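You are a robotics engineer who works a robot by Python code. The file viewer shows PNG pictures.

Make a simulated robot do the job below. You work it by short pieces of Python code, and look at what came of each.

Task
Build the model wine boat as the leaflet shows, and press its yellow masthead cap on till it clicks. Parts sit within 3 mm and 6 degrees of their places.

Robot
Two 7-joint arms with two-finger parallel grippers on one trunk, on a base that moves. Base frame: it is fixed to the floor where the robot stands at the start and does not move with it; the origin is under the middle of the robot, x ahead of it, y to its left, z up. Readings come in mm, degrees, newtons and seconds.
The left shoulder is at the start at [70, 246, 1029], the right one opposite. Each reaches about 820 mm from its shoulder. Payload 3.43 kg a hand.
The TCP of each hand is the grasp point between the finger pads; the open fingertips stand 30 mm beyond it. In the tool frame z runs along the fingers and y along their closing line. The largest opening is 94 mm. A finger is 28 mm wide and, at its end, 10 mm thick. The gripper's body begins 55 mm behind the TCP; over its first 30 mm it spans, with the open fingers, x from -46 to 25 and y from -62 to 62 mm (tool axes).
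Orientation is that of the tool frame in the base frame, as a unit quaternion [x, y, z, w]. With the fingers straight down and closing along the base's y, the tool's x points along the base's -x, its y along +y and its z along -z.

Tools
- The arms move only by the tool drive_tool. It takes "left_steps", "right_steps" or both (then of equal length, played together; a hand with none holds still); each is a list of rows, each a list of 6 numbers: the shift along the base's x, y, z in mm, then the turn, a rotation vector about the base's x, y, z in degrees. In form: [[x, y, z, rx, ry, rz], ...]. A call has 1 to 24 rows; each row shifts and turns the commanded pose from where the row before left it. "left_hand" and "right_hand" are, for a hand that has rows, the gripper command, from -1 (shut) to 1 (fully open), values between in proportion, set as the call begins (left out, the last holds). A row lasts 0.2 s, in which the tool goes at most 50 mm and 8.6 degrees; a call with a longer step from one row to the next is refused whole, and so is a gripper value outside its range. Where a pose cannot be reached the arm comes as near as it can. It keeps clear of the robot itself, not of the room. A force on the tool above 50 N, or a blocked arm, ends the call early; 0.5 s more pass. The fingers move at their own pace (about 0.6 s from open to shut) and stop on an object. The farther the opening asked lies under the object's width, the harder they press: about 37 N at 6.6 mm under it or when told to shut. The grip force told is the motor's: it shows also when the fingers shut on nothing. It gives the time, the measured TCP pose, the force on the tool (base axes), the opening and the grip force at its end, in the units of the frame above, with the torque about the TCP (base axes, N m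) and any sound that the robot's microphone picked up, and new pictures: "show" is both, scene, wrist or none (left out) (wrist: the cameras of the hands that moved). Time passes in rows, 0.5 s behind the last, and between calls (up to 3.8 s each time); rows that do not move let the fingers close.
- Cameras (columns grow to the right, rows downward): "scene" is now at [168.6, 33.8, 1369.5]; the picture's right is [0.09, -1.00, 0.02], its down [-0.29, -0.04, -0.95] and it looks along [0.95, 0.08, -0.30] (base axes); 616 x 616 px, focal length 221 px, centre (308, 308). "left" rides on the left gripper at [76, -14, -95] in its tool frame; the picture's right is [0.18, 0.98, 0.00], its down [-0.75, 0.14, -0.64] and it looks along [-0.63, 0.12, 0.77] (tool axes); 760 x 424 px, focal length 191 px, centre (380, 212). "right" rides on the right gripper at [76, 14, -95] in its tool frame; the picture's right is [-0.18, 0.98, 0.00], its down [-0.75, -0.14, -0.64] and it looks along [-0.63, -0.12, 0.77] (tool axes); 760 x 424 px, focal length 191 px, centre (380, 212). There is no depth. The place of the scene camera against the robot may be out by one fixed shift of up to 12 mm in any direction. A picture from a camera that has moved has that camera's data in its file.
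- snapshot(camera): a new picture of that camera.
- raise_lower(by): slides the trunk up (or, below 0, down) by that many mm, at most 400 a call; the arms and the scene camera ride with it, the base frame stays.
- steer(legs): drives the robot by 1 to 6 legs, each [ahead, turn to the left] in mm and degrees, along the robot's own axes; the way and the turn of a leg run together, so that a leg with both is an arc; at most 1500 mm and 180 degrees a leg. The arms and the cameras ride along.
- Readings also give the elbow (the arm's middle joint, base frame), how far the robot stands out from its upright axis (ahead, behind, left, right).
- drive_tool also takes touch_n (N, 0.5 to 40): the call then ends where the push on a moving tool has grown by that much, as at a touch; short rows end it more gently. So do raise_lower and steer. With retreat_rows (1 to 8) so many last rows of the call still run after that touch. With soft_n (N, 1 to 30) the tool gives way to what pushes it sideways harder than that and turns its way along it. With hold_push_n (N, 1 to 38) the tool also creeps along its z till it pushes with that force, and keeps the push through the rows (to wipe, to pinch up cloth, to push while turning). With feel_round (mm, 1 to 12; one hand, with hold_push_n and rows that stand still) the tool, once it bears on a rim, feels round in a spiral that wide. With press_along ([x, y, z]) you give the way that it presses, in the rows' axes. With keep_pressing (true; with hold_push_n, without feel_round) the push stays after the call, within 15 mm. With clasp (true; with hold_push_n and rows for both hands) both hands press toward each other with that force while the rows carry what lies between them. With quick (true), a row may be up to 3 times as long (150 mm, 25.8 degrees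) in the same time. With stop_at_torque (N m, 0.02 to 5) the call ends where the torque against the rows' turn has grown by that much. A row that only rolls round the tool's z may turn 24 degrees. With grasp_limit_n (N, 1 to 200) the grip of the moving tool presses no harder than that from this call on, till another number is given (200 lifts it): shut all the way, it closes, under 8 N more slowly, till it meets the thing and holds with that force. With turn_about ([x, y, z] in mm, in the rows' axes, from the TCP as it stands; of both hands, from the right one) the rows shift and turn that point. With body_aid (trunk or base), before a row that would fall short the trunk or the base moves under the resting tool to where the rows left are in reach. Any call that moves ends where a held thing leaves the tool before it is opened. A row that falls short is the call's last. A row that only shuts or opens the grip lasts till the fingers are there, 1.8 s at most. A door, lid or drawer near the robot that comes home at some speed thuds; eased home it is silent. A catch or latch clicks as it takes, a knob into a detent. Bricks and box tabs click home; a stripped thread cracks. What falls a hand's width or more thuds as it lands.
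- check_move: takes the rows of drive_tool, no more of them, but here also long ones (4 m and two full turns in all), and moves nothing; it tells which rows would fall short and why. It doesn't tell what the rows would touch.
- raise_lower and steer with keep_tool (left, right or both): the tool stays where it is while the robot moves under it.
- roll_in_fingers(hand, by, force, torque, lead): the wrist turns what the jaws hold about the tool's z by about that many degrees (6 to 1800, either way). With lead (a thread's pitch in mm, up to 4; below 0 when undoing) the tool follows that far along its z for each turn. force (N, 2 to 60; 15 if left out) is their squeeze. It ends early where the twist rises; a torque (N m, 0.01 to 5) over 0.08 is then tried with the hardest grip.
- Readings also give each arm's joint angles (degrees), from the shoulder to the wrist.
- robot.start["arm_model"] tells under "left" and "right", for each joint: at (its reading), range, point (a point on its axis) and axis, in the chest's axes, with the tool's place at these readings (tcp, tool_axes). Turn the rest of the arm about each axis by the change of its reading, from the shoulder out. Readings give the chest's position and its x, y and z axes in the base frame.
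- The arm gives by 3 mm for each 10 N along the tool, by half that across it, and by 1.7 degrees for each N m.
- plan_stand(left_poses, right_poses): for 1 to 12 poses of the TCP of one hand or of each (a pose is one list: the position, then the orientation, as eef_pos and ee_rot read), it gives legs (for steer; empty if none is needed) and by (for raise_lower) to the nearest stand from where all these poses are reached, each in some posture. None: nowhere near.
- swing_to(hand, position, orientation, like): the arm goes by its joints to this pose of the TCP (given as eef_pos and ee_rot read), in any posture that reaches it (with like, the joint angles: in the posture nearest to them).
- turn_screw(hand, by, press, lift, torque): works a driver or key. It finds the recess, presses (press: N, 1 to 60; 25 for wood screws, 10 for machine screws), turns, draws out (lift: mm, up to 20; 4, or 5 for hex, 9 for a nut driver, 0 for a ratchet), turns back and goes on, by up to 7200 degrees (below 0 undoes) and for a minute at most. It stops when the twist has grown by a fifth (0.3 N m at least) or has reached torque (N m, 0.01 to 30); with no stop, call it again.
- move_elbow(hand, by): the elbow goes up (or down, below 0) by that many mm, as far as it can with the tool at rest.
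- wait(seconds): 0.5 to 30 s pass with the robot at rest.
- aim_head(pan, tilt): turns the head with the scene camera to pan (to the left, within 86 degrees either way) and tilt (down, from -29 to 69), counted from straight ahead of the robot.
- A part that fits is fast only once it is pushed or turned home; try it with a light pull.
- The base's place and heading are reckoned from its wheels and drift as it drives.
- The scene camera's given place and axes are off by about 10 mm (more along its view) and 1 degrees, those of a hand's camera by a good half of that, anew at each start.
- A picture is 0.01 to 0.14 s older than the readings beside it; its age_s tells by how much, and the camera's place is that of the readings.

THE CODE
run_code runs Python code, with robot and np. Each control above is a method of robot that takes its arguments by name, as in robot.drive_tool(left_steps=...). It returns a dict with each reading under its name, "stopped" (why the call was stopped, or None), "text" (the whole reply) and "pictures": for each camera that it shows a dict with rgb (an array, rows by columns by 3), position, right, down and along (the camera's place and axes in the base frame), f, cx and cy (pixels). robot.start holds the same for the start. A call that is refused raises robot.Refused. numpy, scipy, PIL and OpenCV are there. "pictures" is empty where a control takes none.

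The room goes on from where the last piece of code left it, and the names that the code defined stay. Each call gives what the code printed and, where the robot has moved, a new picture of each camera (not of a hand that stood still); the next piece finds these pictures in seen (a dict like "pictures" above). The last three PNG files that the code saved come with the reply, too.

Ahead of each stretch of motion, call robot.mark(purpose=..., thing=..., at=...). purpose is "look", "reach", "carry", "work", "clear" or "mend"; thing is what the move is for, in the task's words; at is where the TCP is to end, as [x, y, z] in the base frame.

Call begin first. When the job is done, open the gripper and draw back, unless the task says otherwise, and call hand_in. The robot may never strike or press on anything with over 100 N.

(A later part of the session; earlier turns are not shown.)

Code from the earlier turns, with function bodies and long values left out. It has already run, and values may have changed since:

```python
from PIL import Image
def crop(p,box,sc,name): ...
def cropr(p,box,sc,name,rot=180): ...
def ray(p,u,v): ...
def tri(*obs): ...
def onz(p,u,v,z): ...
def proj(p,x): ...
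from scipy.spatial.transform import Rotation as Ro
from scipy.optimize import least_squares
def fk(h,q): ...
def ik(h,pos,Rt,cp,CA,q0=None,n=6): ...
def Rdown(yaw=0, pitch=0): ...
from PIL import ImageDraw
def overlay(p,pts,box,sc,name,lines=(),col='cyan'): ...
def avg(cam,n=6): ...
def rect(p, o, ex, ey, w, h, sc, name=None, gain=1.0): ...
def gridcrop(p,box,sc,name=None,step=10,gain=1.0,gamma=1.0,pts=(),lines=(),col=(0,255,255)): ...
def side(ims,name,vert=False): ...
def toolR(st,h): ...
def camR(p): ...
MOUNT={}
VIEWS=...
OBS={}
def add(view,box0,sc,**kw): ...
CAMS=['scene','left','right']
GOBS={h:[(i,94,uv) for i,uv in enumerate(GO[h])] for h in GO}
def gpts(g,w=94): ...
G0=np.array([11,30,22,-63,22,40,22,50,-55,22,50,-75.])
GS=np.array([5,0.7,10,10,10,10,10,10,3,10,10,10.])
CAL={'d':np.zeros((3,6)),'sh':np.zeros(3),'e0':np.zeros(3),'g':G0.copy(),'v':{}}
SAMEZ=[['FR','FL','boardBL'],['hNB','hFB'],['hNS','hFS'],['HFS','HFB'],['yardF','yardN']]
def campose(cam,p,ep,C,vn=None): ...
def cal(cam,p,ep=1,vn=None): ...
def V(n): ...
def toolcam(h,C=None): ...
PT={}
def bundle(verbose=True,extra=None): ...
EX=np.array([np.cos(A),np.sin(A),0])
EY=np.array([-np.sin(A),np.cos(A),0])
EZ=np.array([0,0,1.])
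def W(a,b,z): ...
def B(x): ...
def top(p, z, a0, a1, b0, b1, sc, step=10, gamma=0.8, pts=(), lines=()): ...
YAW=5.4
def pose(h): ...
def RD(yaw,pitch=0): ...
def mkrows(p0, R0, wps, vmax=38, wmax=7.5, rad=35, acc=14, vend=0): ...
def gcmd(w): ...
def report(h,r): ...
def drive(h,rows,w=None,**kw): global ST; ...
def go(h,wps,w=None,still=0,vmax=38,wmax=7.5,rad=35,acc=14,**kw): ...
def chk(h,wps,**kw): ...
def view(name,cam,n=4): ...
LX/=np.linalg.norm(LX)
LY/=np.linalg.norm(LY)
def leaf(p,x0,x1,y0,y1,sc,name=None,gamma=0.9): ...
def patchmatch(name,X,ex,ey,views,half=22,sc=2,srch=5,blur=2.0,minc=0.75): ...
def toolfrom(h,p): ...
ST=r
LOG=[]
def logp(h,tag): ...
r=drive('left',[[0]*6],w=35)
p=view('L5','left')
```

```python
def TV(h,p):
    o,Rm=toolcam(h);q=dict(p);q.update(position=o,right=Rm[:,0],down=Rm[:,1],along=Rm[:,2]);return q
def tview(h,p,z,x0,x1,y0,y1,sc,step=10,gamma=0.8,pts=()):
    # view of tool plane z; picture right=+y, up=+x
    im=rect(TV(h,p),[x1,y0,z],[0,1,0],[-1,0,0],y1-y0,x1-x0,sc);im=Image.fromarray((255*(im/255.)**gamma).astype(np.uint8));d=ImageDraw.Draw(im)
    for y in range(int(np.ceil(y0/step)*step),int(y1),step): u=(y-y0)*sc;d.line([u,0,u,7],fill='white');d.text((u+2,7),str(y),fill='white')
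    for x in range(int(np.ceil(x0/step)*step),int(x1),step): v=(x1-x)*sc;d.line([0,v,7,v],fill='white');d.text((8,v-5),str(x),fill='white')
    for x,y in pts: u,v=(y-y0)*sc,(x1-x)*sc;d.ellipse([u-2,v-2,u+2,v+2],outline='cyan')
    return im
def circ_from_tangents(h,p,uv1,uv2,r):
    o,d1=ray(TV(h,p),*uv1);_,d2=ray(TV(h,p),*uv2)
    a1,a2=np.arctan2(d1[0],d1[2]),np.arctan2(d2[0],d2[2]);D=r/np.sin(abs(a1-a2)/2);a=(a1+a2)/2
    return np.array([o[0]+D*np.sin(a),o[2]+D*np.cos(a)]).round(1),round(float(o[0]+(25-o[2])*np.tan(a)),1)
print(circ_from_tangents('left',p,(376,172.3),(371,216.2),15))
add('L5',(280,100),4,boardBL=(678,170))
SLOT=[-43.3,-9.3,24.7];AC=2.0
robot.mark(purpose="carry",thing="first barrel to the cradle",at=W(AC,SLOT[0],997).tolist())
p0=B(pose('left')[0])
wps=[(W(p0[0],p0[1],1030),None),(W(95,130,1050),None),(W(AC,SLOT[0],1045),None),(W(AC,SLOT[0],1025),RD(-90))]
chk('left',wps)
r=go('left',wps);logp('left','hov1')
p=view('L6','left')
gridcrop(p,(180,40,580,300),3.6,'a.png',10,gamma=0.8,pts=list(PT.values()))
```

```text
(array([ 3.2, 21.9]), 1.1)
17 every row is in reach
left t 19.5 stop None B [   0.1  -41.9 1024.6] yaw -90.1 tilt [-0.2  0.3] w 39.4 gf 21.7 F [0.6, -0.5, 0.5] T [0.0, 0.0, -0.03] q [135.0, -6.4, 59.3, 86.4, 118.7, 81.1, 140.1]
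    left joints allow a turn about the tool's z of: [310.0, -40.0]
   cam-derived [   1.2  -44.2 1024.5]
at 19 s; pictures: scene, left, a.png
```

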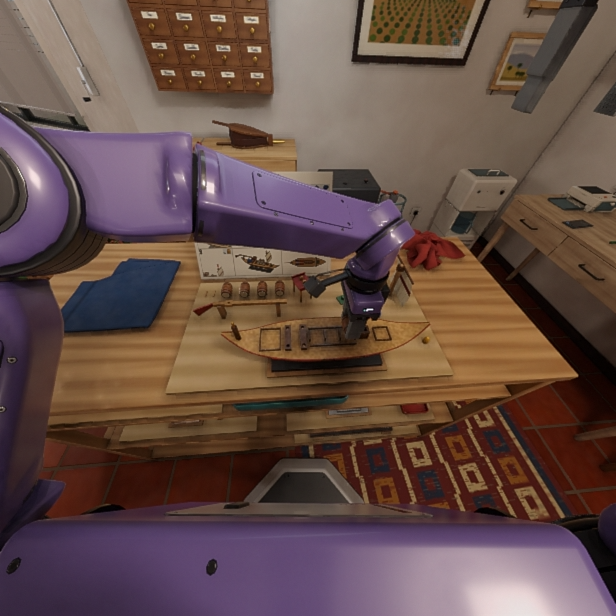

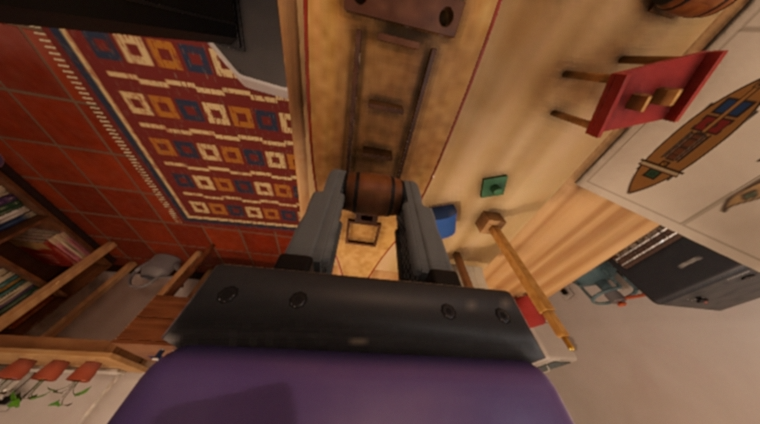

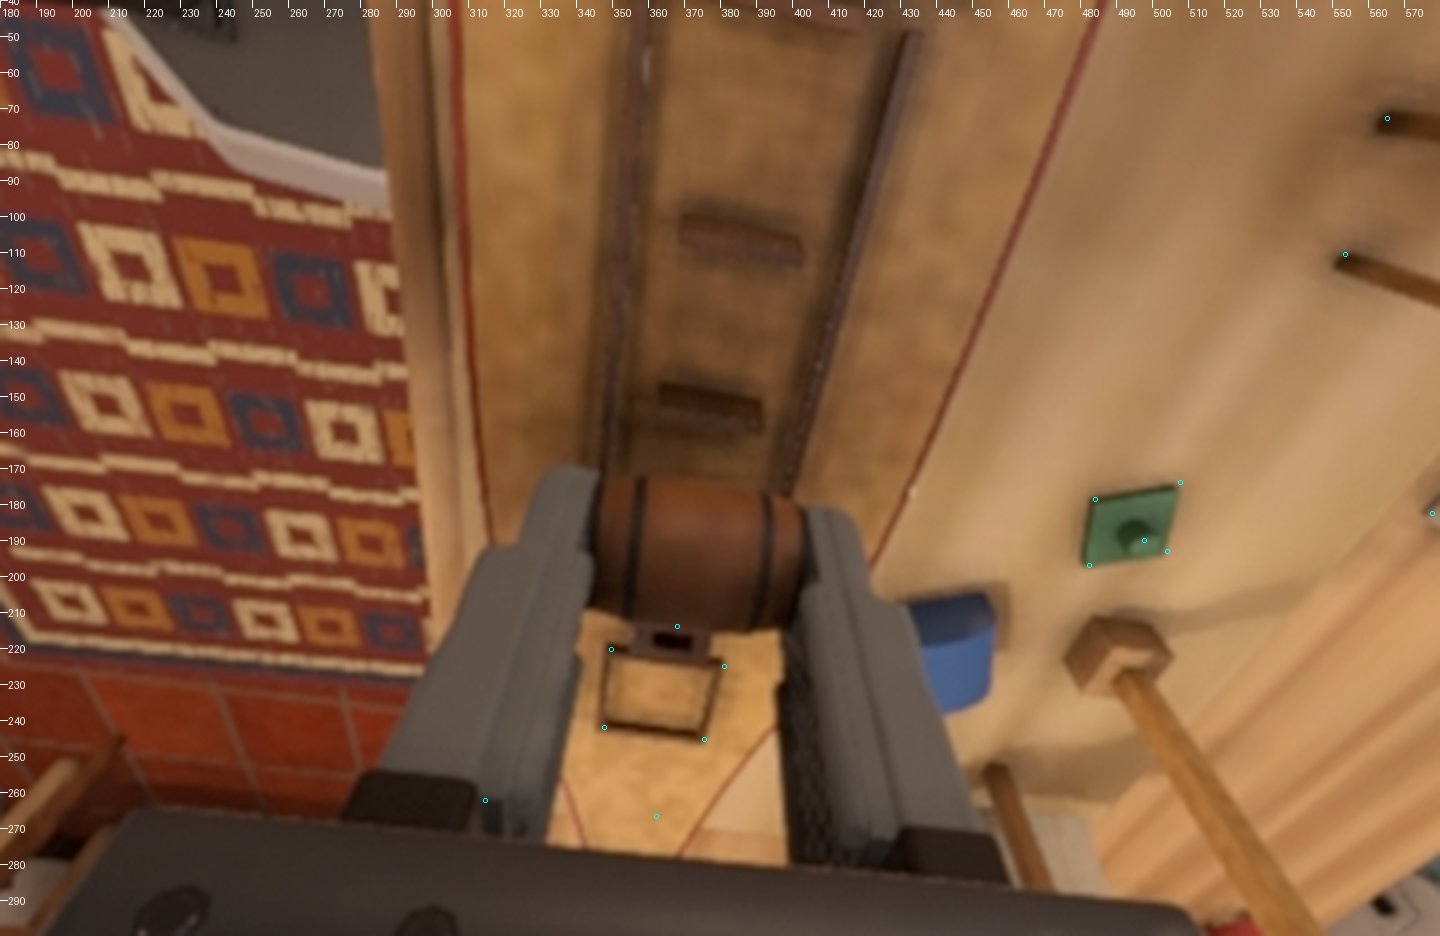

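```python
add('L6',(180,40),3.6,gL=(1178,484),gF=(1087,499),gR=(1081,567),gB=(1165,557),gknob=(1141,543),step=(672,640),hNB=(601,725),hFB=(703,737),hNS=(606,649),hFS=(722,663),footF=(1383,124),footR=(1340,261))
gridcrop(p,(330,0,490,70),8,'a.png',10,gamma=0.7)
gridcrop(p,(540,280,620,370),8,'b.png',10,gamma=0.8)
leaf(p,260,420,150,305,7,'c.png')
```

```text
at 19 s; pictures: a.png, b.png, c.png
```

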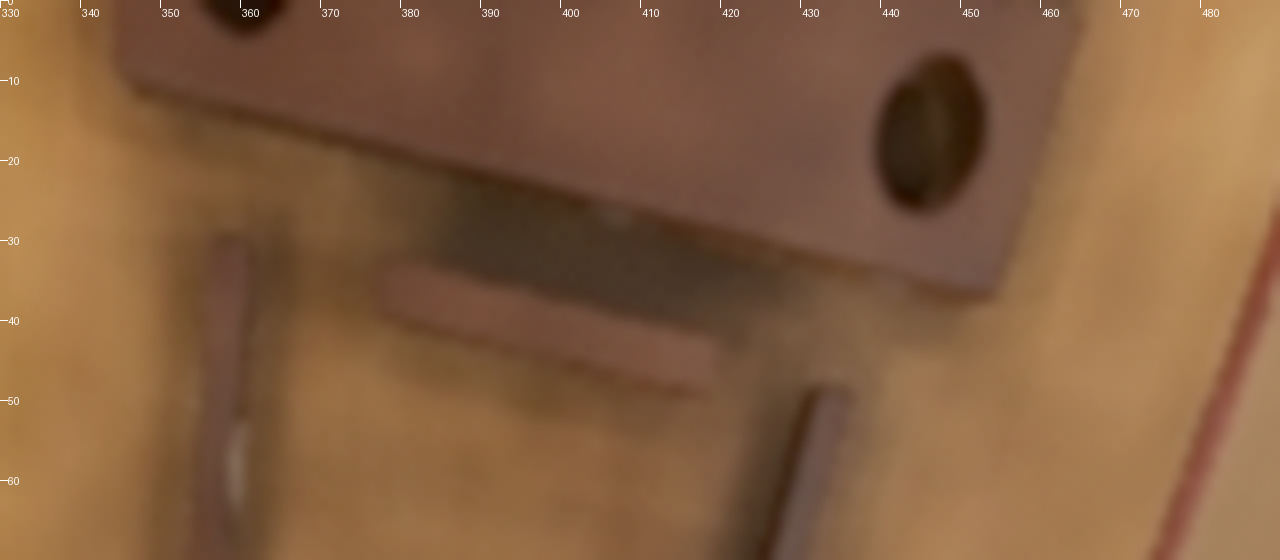

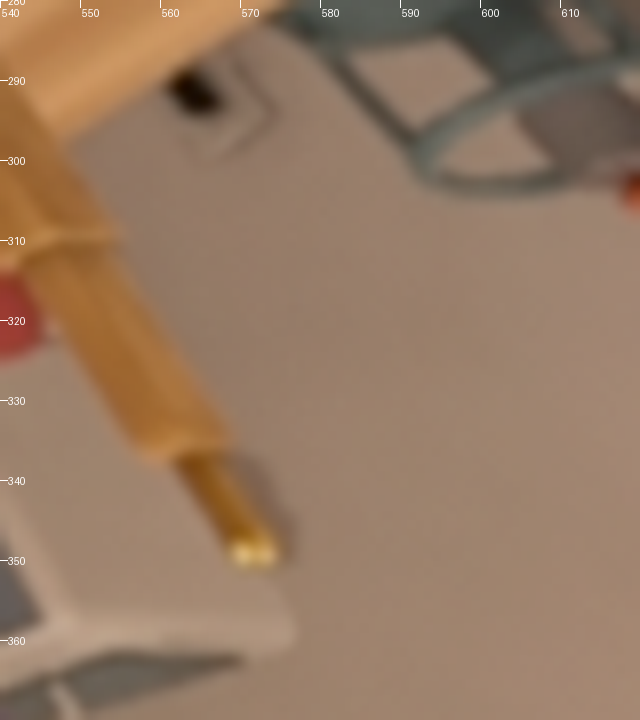

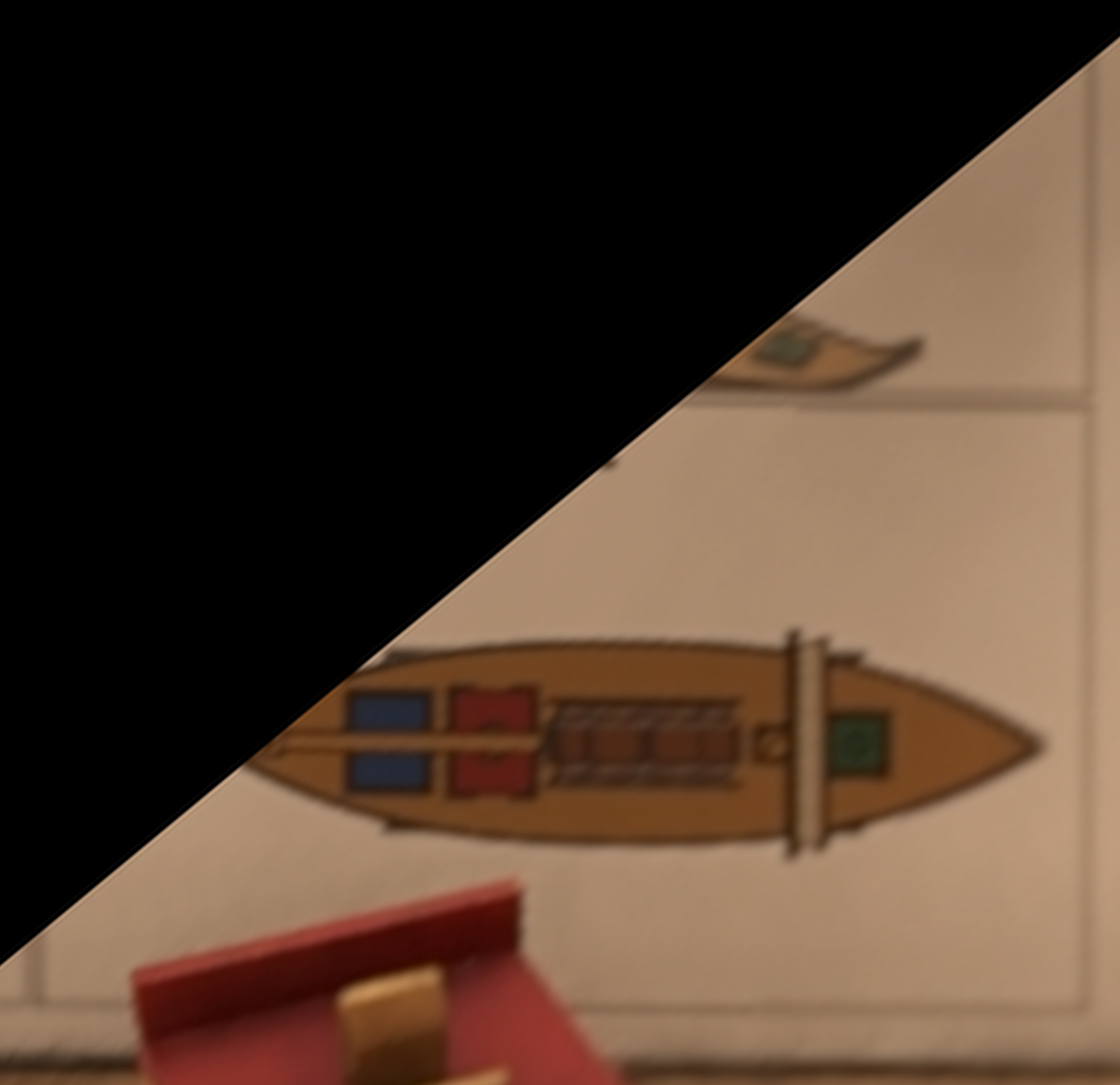

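```python
add('L6',(330,0),8,HFB=(931,133));add('L6',(540,280),8,masttop=(254,556))
patchmatch('ltop',PT['ltop'],LX,LY,['S2','L6'],half=14,blur=2.5,minc=.8)
import inspect
def bundle(verbose=1,extra=None,vs=(.8,.15)):
    names=[k for k in OBS if len(OBS[k])>=2];vns=list(VIEWS)
    X0=np.array([PT[k] if k in PT else tri(*[(V(v),*uv) for v,uv in OBS[k].items()])[0] for k in names])
    byv={v:([i for i,k in enumerate(names) if v in OBS[k]],np.array([OBS[k][v] for k in names if v in OBS[k]])) for v in vns}
    vns=[v for v in vns if len(byv[v][0])];nv=len(vns)
    RG={v:camR(VIEWS[v][1]) for v in vns}
    def rv(w):
        t=np.linalg.norm(w)*np.pi/180
        if t<1e-12:return np.eye(3)
        k=w/np.linalg.norm(w);K=np.array([[0,-k[2],k[1]],[k[2],0,-k[0]],[-k[1],k[0],0]]);return np.eye(3)+np.sin(t)*K+(1-np.cos(t))*K@K
    def unpack(x):
        C={'d':x[:18].reshape(3,6),'sh':x[18:21],'e0':x[21:24],'g':x[24:36],'v':{v:x[36+6*i:42+6*i] for i,v in enumerate(vns)}}
        return C,x[36+6*nv:].reshape(-1,3)
    def res(x,det=False):
        C,X=unpack(x);out=[];D={};DR=[rv(d[3:]) for d in C['d']];Rz=rv(np.array([0,0,C['e0'][2]]))
        for v in vns:
            cam,p,ep=VIEWS[v];ci=CAMS.index(cam);idx,uv=byv[v]
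            o=p['position']+RG[v]@C['d'][ci][:3]+(C['sh'] if ci==0 else 0)+C['v'][v][:3];Rm=rv(C['v'][v][3:])@RG[v]@DR[ci]
            if ep==0:o=Rz@o+np.r_[C['e0'][:2],0];Rm=Rz@Rm
            Y=(X[idx]-o)@Rm;e=np.c_[p['cx']+p['f']*Y[:,0]/Y[:,2],p['cy']+p['f']*Y[:,1]/Y[:,2]]-uv
            out.append(e.ravel()/0.5)
            if det:D[v]=dict(zip([names[i] for i in idx],e))
            out.append(C['v'][v]/np.repeat(vs,3))
        for h in GOBS:
            ci=CAMS.index(h);t,M=MOUNT[h];o=t+M@C['d'][ci][:3];Rm=M@DR[ci];gp={w:gpts(C['g'],w) for w in set(w for _,w,_ in GOBS[h])}
            Y=(np.array([gp[w][i] for i,w,_ in GOBS[h]])-o)@Rm
            e=np.c_[380+191*Y[:,0]/Y[:,2],212+191*Y[:,1]/Y[:,2]]-np.array([uv for _,_,uv in GOBS[h]])
            out.append(e.ravel()/0.6);D['grip'+h]=dict(enumerate(e))
        out.append((C['d']/np.array([[8,8,10,1,1,1],[5,5,6,.7,.7,.7],[5,5,6,.7,.7,.7]])).ravel())
        out+= [C['sh']/6,C['e0']/np.array([8,8,1]),(C['g']-G0)/GS]
        for grp in SAMEZ:
            z=np.array([X[names.index(k),2] for k in grp if k in names])
            if len(z)>1: out.append((z-z.mean())/0.4)
        if extra: out.append(extra(dict(zip(names,X))))
        return D if det else np.concatenate(out)
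    x0=np.r_[CAL['d'].ravel(),CAL['sh'],CAL['e0'],CAL['g'],np.concatenate([CAL['v'].get(v,np.zeros(6)) for v in vns]),X0.ravel()]
    o=least_squares(res,x0,loss='soft_l1',f_scale=2,x_scale='jac',max_nfev=15)
    C,X=unpack(o.x);CAL.update(C);PT.update(dict(zip(names,X)))
    if verbose:
        print('d',C['d'],'\nsh',C['sh'],'e0',C['e0'],'g',C['g'])
        for v,e in res(o.x,True).items():
            a=np.array(list(e.values()));print(v,len(a),'rms %.2f'%np.sqrt((a**2).mean()),{k:x.round(1).tolist() for k,x in e.items() if np.abs(x).max()>1.2},C['v'].get(v,''))
def show(*ks):
    for k in ks:print(k,B(PT[k]))
def vtool(vn):
    # tool pose as the picture tells it
    h=VIEWS[vn][0];q=V(vn);o,Rm=toolcam(h);Rt=camR(q)@Rm.T;return q['position']-Rt@o,Ro.from_matrix(Rt)
def ang(Rr):
    M=Rr.as_matrix();return np.array([np.degrees(np.arctan2(-M[1,0],-M[0,0]))-YAW,*np.degrees([M[:,2]@EX,M[:,2]@EY])]).round(1)
bundle();show('HFS','HFB','step','hFB','hNS','cFS','cNS','pintop','bow','stern','boardBL','FL','masttop','footF','gknob')
for v in ['L3','L4','L5','L6']:print(v,B(vtool(v)[0]),ang(vtool(v)[1]))
side([top(V(v),963,-40,40,-100,70,6.5) for v in ['L6','S2','R2']],'a.png',True)
```

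```text
ltop ['S2', 'L6']
d [[ 4.09  5.34 11.89 -0.83  0.11 -0.67]
 [ 5.63 -5.69  6.6   0.27 -0.04  0.48]
 [ 4.89 -0.8   6.01 -0.05 -0.61  0.1 ]] 
sh [-1.87 -2.61 -8.43] e0 [-2.03 -1.24  0.33] g [ 13.18  29.62  24.12 -62.38  21.2   38.63  23.2   46.47 -53.63  23.2   46.33 -72.23]
S0 10 rms 0.29 {} [-0.09  0.02  0.04  0.03 -0.02  0.01]
R0 19 rms 0.67 {'step': [-0.1, 2.2], 'cFS': [-1.4, 1.2]} [ 0.32  0.14  0.5  -0.07  0.    0.06]
L0 10 rms 0.51 {'FL': [-1.4, 0.3]} [ 0.11 -0.38 -0.26 -0.06  0.08 -0.08]
S1 18 rms 0.16 {} [-0.37  0.2   0.14 -0.01  0.03  0.02]
S2 48 rms 0.25 {} [ 0.43 -0.26 -0.31 -0.03  0.01 -0.01]
R2 40 rms 0.29 {'sailpin': [0.2, 1.2]} [-0.24 -0.08  0.45 -0.05 -0.07 -0.08]
L2 28 rms 0.25 {} [-0.19 -0.06 -0.33  0.03  0.06 -0.1 ]
L3 13 rms 0.35 {'cFS': [-1.3, -0.8]} [-0.27 -0.46 -0.04 -0.06 -0.06 -0.07]
L4 3 rms 0.26 {} [ 0.17  0.62 -0.39  0.04 -0.02 -0.02]
L5 1 rms 0.02 {} [-0.11 -0.02 -0.05 -0.    0.01 -0.  ]
L6 15 rms 0.20 {} [ 0.25  0.31  0.25 -0.04 -0.    0.2 ]
gripright 12 rms 0.44 {3: [-0.2, -1.8]} 
gripleft 15 rms 0.41 {} 
HFS [ 25.1  88.6 966.4]
HFB [ 25.5  54.8 966.4]
step [  1.7 -80.9 981.6]
hFB [  19.1 -142.1  959.5]
hNS [ -15.3 -107.3  959.8]
cFS [ 30.  149.5 960.9]
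cNS [-24.8 149.  961.2]
pintop [   0.8  193.8 1027.8]
bow [   0.7 -224.9  994. ]
stern [  0.  223.4 994.6]
boardBL [262.4 358.7 887.7]
FL [-76.3 358.8 887.4]
masttop [ 190.7 -130.1 1060.2]
footF [168.1  49.9 888.8]
gknob [168.2 -74.9 901.6]
L3 [ 214.5  321.1 1019.7] [-89.8  -0.1   0.1]
L4 [213.4 317.3 923.2] [-90.3   0.3   0.2]
L5 [216.2 318.5 929.8] [-89.7   0.3  -0.1]
L6 [   1.7  -43.9 1024.8] [-89.9  -0.3   0.3]
at 19 s; pictures: a.png
```

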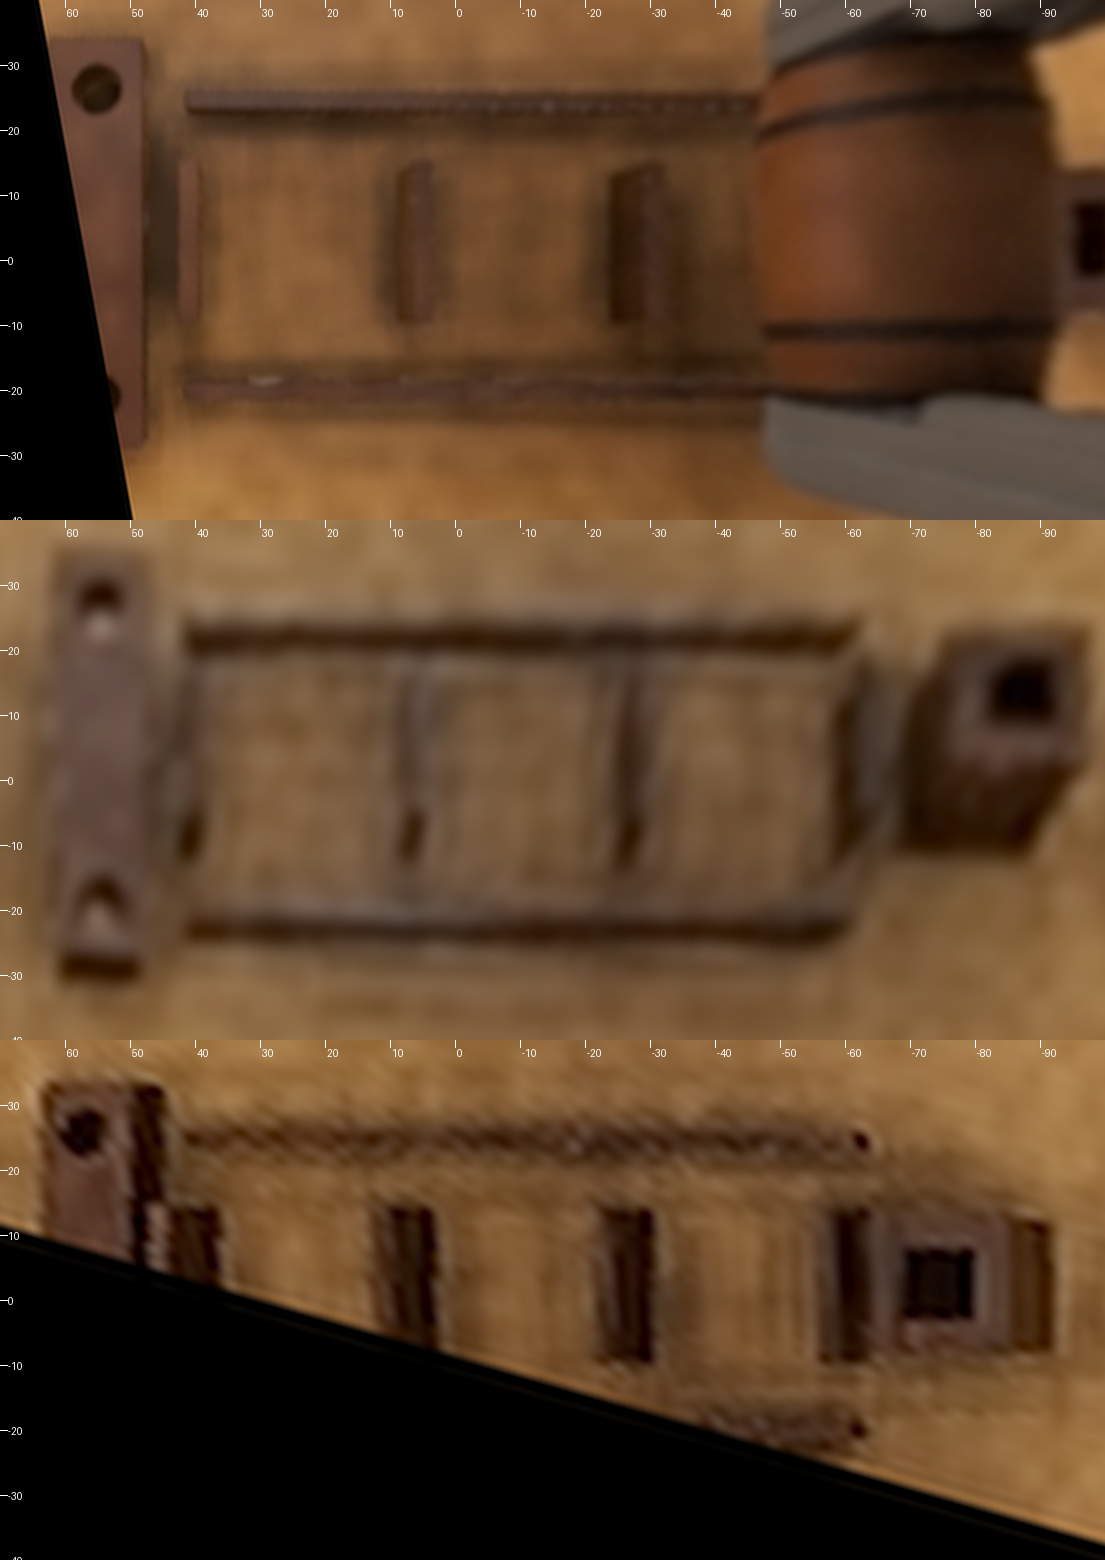

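```python
AC=2.1;SLOT=[-44,-10,24]
def mv(da=0,db=0,dz=0,yaw=0): return [float(x) for x in da*EX+db*EY+dz*EZ]+[0,0,yaw]
def lower(h,da,db,fast,slow,n,yaw=0,touch=3,**kw):
    k=max(2,int(np.ceil(fast/5)));m=min(2,k)
    rows=[mv(da/m*(i<m),db/m*(i<m),-fast/k,yaw/m*(i<m)) for i in range(k)]+[mv(0,0,-slow)]*n
    return drive(h,rows,touch_n=touch,**kw)
r=lower('left',0.4,-1.6,23,1.2,7);logp('left','set1')
p=view('L7','left')
side([top(p,963,-40,40,-100,70,6.5)],'a.png',True)
gridcrop(p,(280,100,480,280),4,'b.png',10,gamma=0.7)
```

```text
left t 21.4 stop stopped in row 7 (left hand): the force on the tool changed by as much as was asked; the commanded pose now lies on the row's line, as far along as the tool got B [   2.2  -43.7 1002.4] yaw -90.2 tilt [-0.2  0.3] w 39.4 gf 21.6 F [-0.2, 0.1, 0.7] T [-0.02, -0.02, 0.02] q [132.7, -7.4, 58.2, 86.8, 117.9, 78.3, 141.9]
    left joints allow a turn about the tool's z of: [310.0, -30.0]
    stopped in row 7 (left hand): the force on the tool changed by as much as was asked; the commanded pose now lies on the row's line, as far along as the tool got
   cam-derived [   2.5  -44.3 1001.6]
at 21 s; pictures: scene, left, a.png, b.png
```

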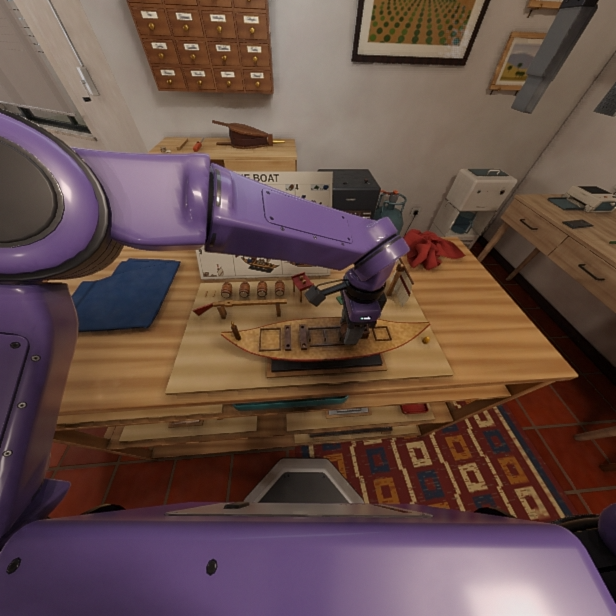

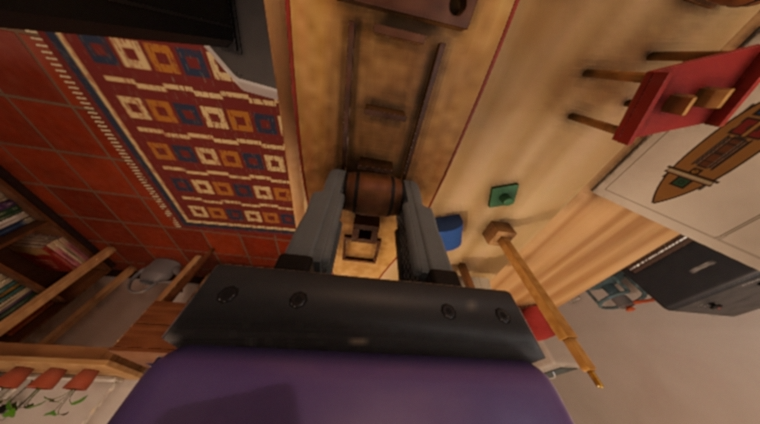

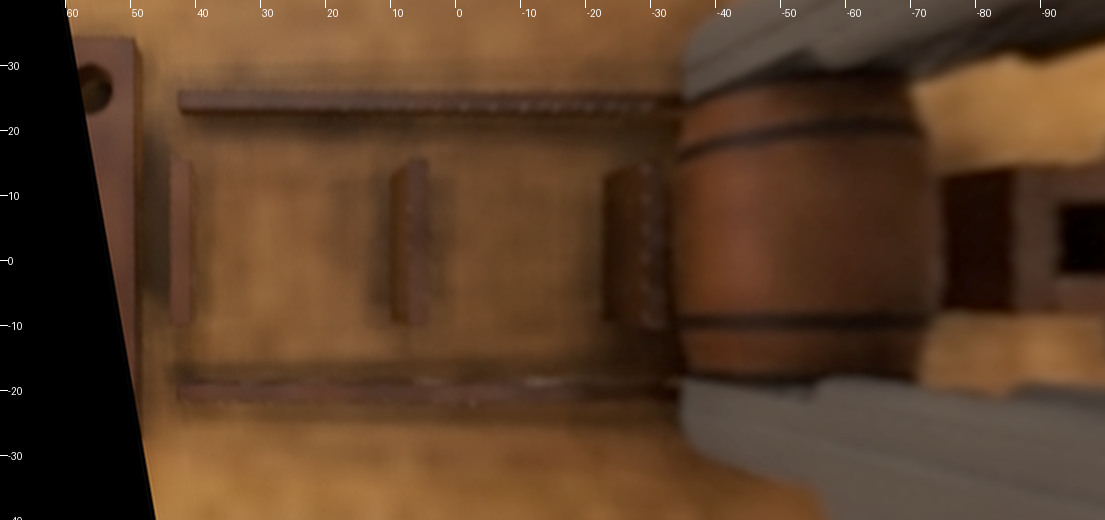

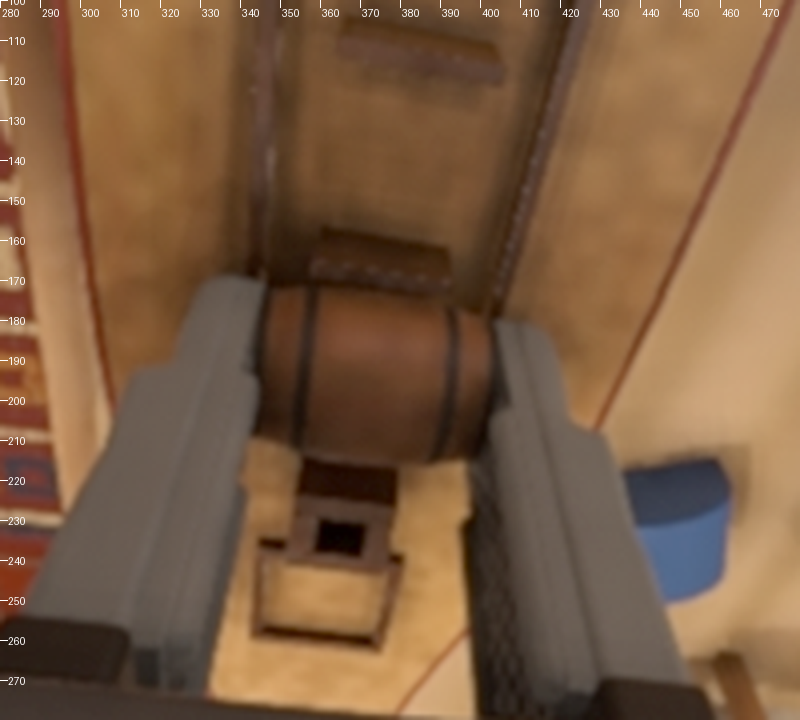

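```python
add('L7',(280,100),4,step=(341,537),hNB=(254,634),hFB=(379,645),hNS=(261,542),hFS=(400,558))
side([gridcrop(V('L6'),(345,20,445,180),7,None,10,gamma=0.6),gridcrop(V('L7'),(345,20,450,180),7,None,10,gamma=0.6)],'a.png')
gridcrop(V('L7'),(480,50,680,250),5,'b.png',10,gamma=0.8)
side([gridcrop(V('L7'),(560,330,630,400),7,None,10,gamma=0.8),gridcrop(V('L7'),(430,0,490,40),7,None,10,gamma=0.8)],'c.png')
```

```text
at 21 s; pictures: a.png, b.png, c.png
```

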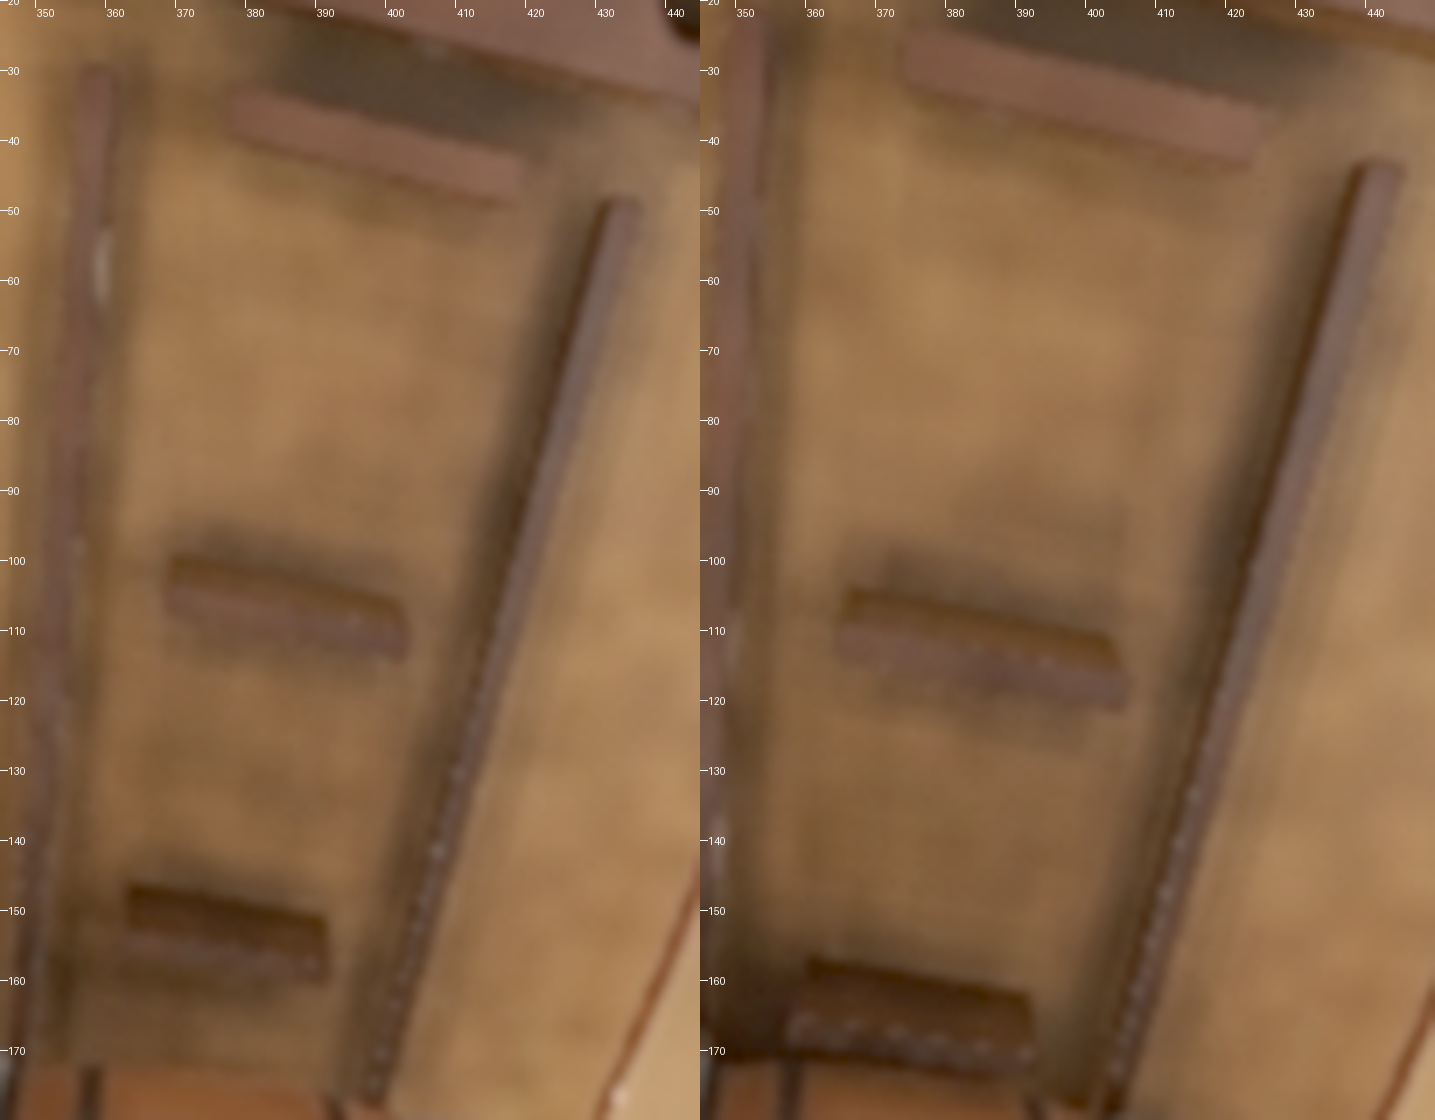

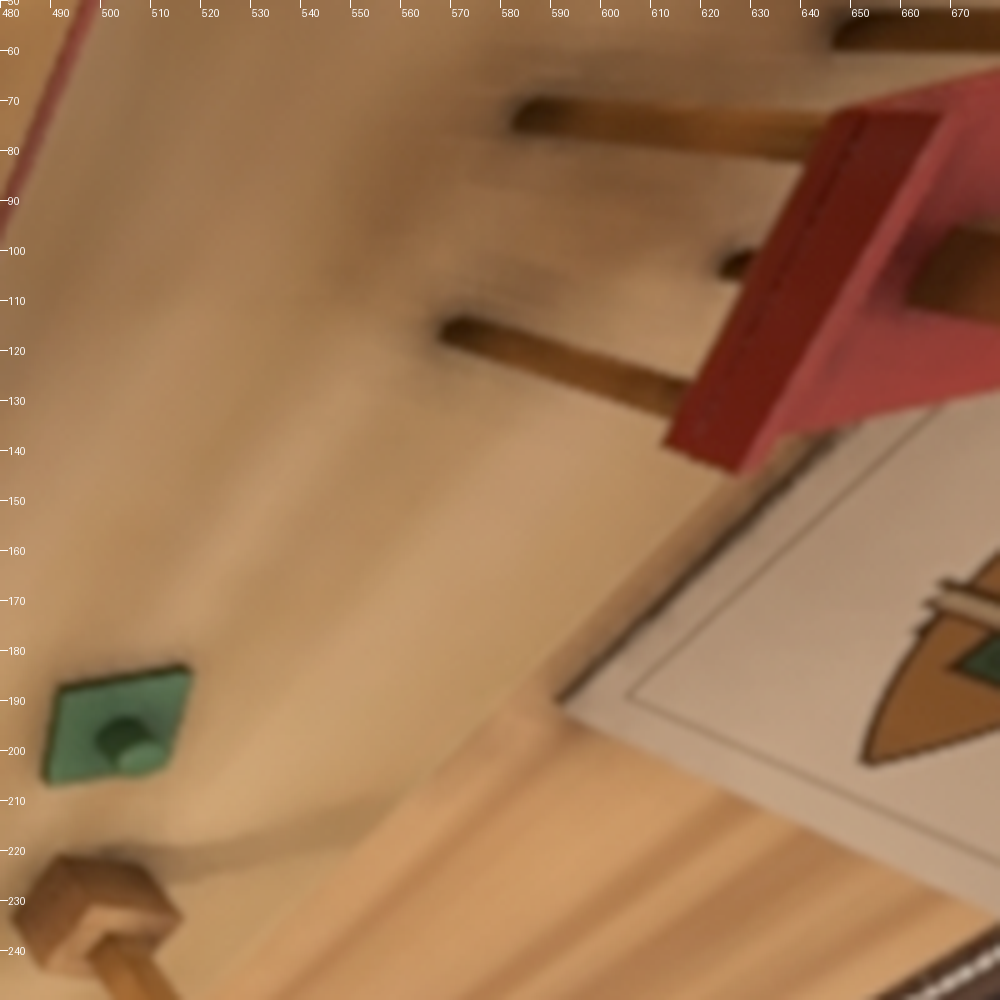

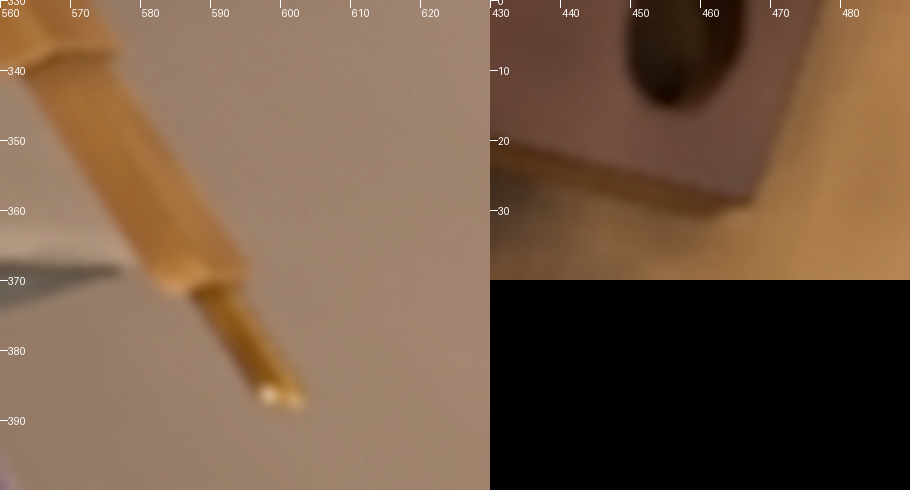

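```python
add('L6',(345,20),7,d3bf=(326,918),d3bn=(127,884),d3tf=(328,985),d2tf=(406,661),d2bf=(401,600),d2bn=(171,554),d1tf=(518,207),railF=(640,203))
add('L7',(245,20),7,d3bf=(1030,995),d3bn=(808,957),d3tf=(1033,1078),d2tf=(1127,711),d2bf=(1112,637),d2bn=(847,588),d1tf=(1252,167),railF=(1405,165))
add('L7',(480,50),5,gL=(193,668),gF=(57,690),gR=(44,784),gknob=(141,757),footF=(521,117),footR=(447,331),leafBR=(556,708))
add('L7',(560,330),7,masttop=(282,400));add('L7',(360,0),7,HFB=(687,30))
SAMEZ+=[['d3bf','d3bn','d2bf','d2bn'],['d3tf','d2tf','d1tf']]
bundle();show('d3bf','d3bn','d2bf','d2bn','d3tf','d2tf','d1tf','railF','HFB','step','hFS')
for v in ['L6','L7']:print(v,B(vtool(v)[0]),ang(vtool(v)[1]))
print(circ_from_tangents('left',V('L7'),(376,172.6),(371,216.2),15))
```

```text
d [[ 3.94  5.51 12.1  -0.83  0.13 -0.66]
 [ 5.65 -5.68  6.69  0.28 -0.06  0.49]
 [ 4.91 -0.8   6.1  -0.04 -0.62  0.11]] 
sh [-1.87 -2.48 -8.25] e0 [-2.   -1.11  0.33] g [ 13.17  29.66  24.07 -62.31  21.2   38.62  23.15  46.46 -53.56  23.15  46.32 -72.16]
S0 10 rms 0.29 {} [-0.08 -0.    0.05  0.03 -0.01  0.01]
R0 19 rms 0.67 {'gknob': [0.5, 1.4], 'step': [-0.0, 2.0], 'cFS': [-1.4, 1.2]} [ 0.3   0.19  0.52 -0.06  0.    0.06]
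L0 10 rms 0.50 {'FL': [-1.4, 0.3]} [ 0.11 -0.39 -0.23 -0.06  0.07 -0.08]
S1 18 rms 0.15 {} [-0.35  0.19  0.16 -0.    0.02  0.02]
S2 48 rms 0.25 {} [ 0.41 -0.23 -0.33 -0.03  0.   -0.01]
R2 40 rms 0.30 {'sailpin': [0.2, 1.3]} [-0.25  0.05  0.45 -0.04 -0.07 -0.08]
L2 28 rms 0.25 {} [-0.19 -0.   -0.31  0.03  0.06 -0.09]
L3 13 rms 0.34 {'cFS': [-1.3, -0.8]} [-0.29 -0.41  0.03 -0.06 -0.06 -0.07]
L4 3 rms 0.26 {} [ 0.15  0.67 -0.31  0.05 -0.01 -0.02]
L5 1 rms 0.02 {} [-0.1  -0.   -0.05  0.    0.01 -0.  ]
L6 23 rms 0.30 {} [-0.    0.64  0.13 -0.09 -0.08  0.22]
L7 22 rms 0.24 {} [ 0.33 -0.75 -0.14  0.05  0.1  -0.04]
gripright 12 rms 0.44 {3: [-0.2, -1.9]} 
gripleft 15 rms 0.41 {} 
d3bf [ 14.8 -28.8 950.3]
d3bn [ -9.8 -28.8 950.3]
d2bf [ 15.    7.1 950.3]
d2bn [ -9.9   6.9 950.3]
d3tf [ 13.4 -26.7 974.2]
d2tf [ 13.8   6.2 974.2]
d1tf [ 13.7  39.3 974.2]
railF [ 23.5  41.2 973.2]
HFB [ 25.5  54.9 966.5]
step [  1.9 -80.5 980.6]
hFS [  19.2 -107.4  959.2]
L6 [   1.7  -43.7 1024.8] [-89.9  -0.2   0.2]
L7 [   2.6  -45.  1001.4] [-90.3  -0.4   0.7]
(array([ 2.6, 22.6]), 1.0)
at 21 s; pictures: none, as the robot has not moved
```

```python
r=drive('left',[mv(-0.3,-2.0,0)]+[mv(0,0,-1.2)]*7,touch_n=3);logp('left','set1b')
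p=view('L8','left')
gridcrop(p,(280,100,480,280),4,'b.png',10,gamma=0.7)
```

```text
left t 22.5 stop stopped in row 3 (left hand): the force on the tool changed by as much as was asked; the commanded pose now lies on the row's line, as far along as the tool got B [   1.7  -44.6 1002.9] yaw -90.1 tilt [-0.1  0.5] w 39.4 gf 21.8 F [-0.7, 3.5, 0.7] T [0.07, 0.02, 0.02] q [132.6, -7.7, 58.2, 86.4, 117.8, 78.7, 141.8]
    left joints allow a turn about the tool's z of: [310.0, -30.0]
    stopped in row 3 (left hand): the force on the tool changed by as much as was asked; the commanded pose now lies on the row's line, as far along as the tool got
   cam-derived [   1.9  -45.8 1003.2]
at 23 s; pictures: scene, b.png
```

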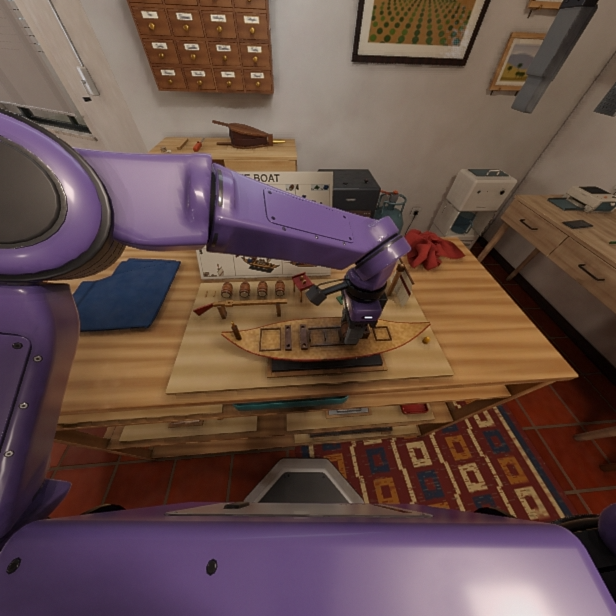

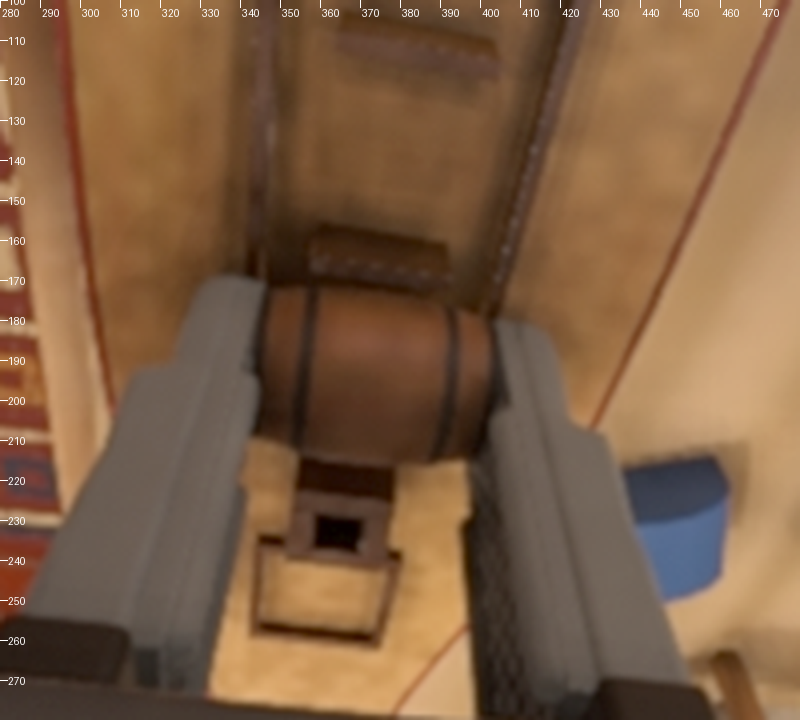

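```python
robot.mark(purpose="clear",thing="first barrel",at=W(AC,-45,1045).tolist())
r=drive('left',[[0]*6],w=56);logp('left','rel1')
p=view('L9','left')
gridcrop(p,(300,140,440,270),7,'b.png',10,gamma=0.7)
```

```text
left t 23.9 stop None B [   2.6  -47.  1001.5] yaw -90.4 tilt [-0.1  0.4] w 56.5 gf 0.1 F [-0.6, -0.8, -0.4] T [0.01, 0.04, 0.01] q [132.4, -7.7, 58.2, 86.1, 117.8, 78.6, 141.6]
    left_mean force: [-0.05, 0.65, 0.14]
    right_mean force: [-0.16, 0.05, 0.01]
    left joints allow a turn about the tool's z of: [310.0, -30.0]
   cam-derived [   3.9  -45.9 1002. ]
at 24 s; pictures: scene, left, b.png
```

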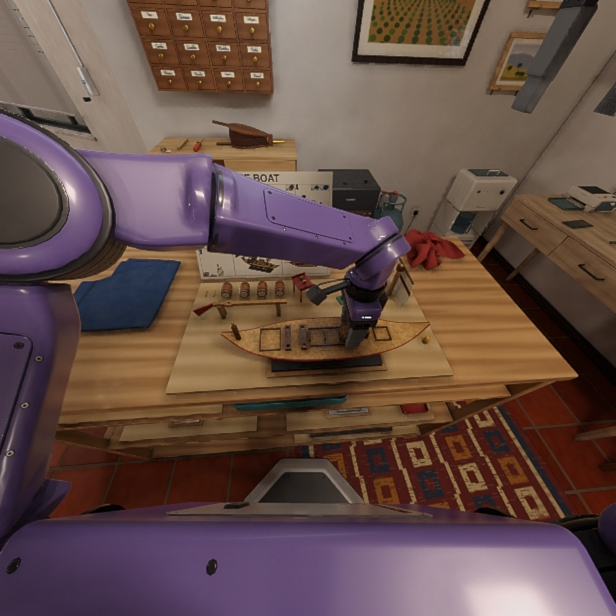

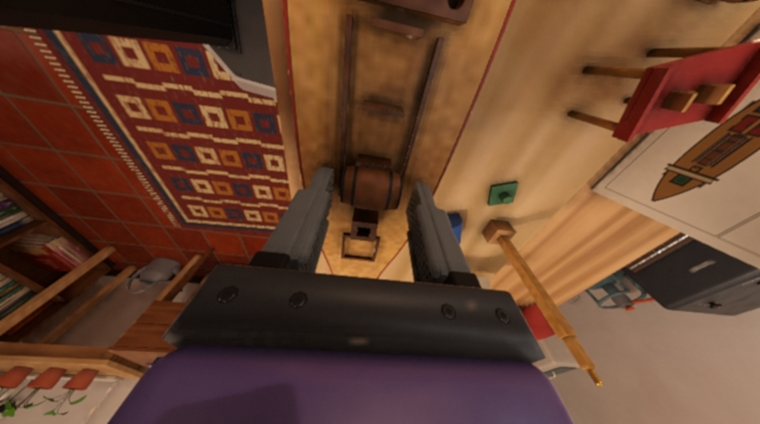

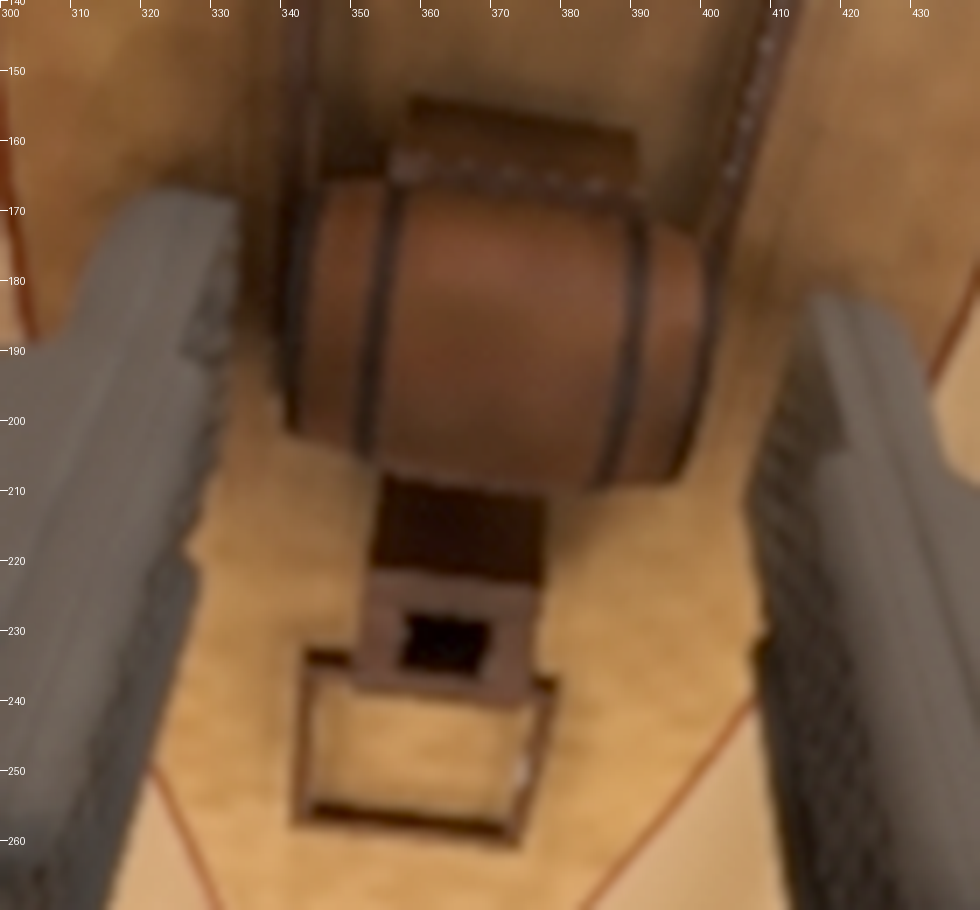

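```python
OFF={'left':1.3*EX-1.3*EY+0.2*EZ,'right':np.zeros(3)}
CUR={}
def pose(h):
    if CUR.get(h,(None,))[0]==ST['time_s']: return CUR[h][1]
    a=np.array(ST[h+'_eef_pos'],float)+OFF[h];Ra=Ro.from_quat(ST[h+'_ee_rot'])
    c,Rc=toolfrom(h,avg(h,1));o=((a+c)/2,Ro.concatenate([Ra,Rc]).mean());CUR[h]=(ST['time_s'],o);return o
def here(h): return B(pose(h)[0])
BARB=[320.5,268.4,216.3,164.3,112.3]
def fetch_barrel(i,ztop=1050):
    p0=here('left');tgt=W(213.7,BARB[i],929.5)
    robot.mark(purpose="reach",thing="barrel %d"%(i+1),at=tgt.tolist())
    r=go('left',[(W(p0[0],p0[1],ztop),None),(W(213.7,BARB[i],1030),RD(-90)),(tgt,None)],vmax=42,acc=14)
    return r
r=fetch_barrel(1)
p=view('L10','left')
gridcrop(p,(300,140,440,270),5,'b.png',10,gamma=0.7)
print(circ_from_tangents('left',p,(376,172.6),(371,216.2),15.3))
```

```text
left t 28.0 stop None B [213.4 267.7 930.9] yaw -89.9 tilt [ 0.3 -0.1] w 56.5 gf 0.1 F [-1.1, -0.1, -0.4] T [-0.05, 0.01, -0.02] q [120.6, 26.0, 37.9, 76.0, 106.4, 77.5, 101.6]
    left joints allow a turn about the tool's z of: [270.0, -90.0]
(array([ 1.1, 24.8]), 1.0)
at 28 s; pictures: scene, left, b.png
```

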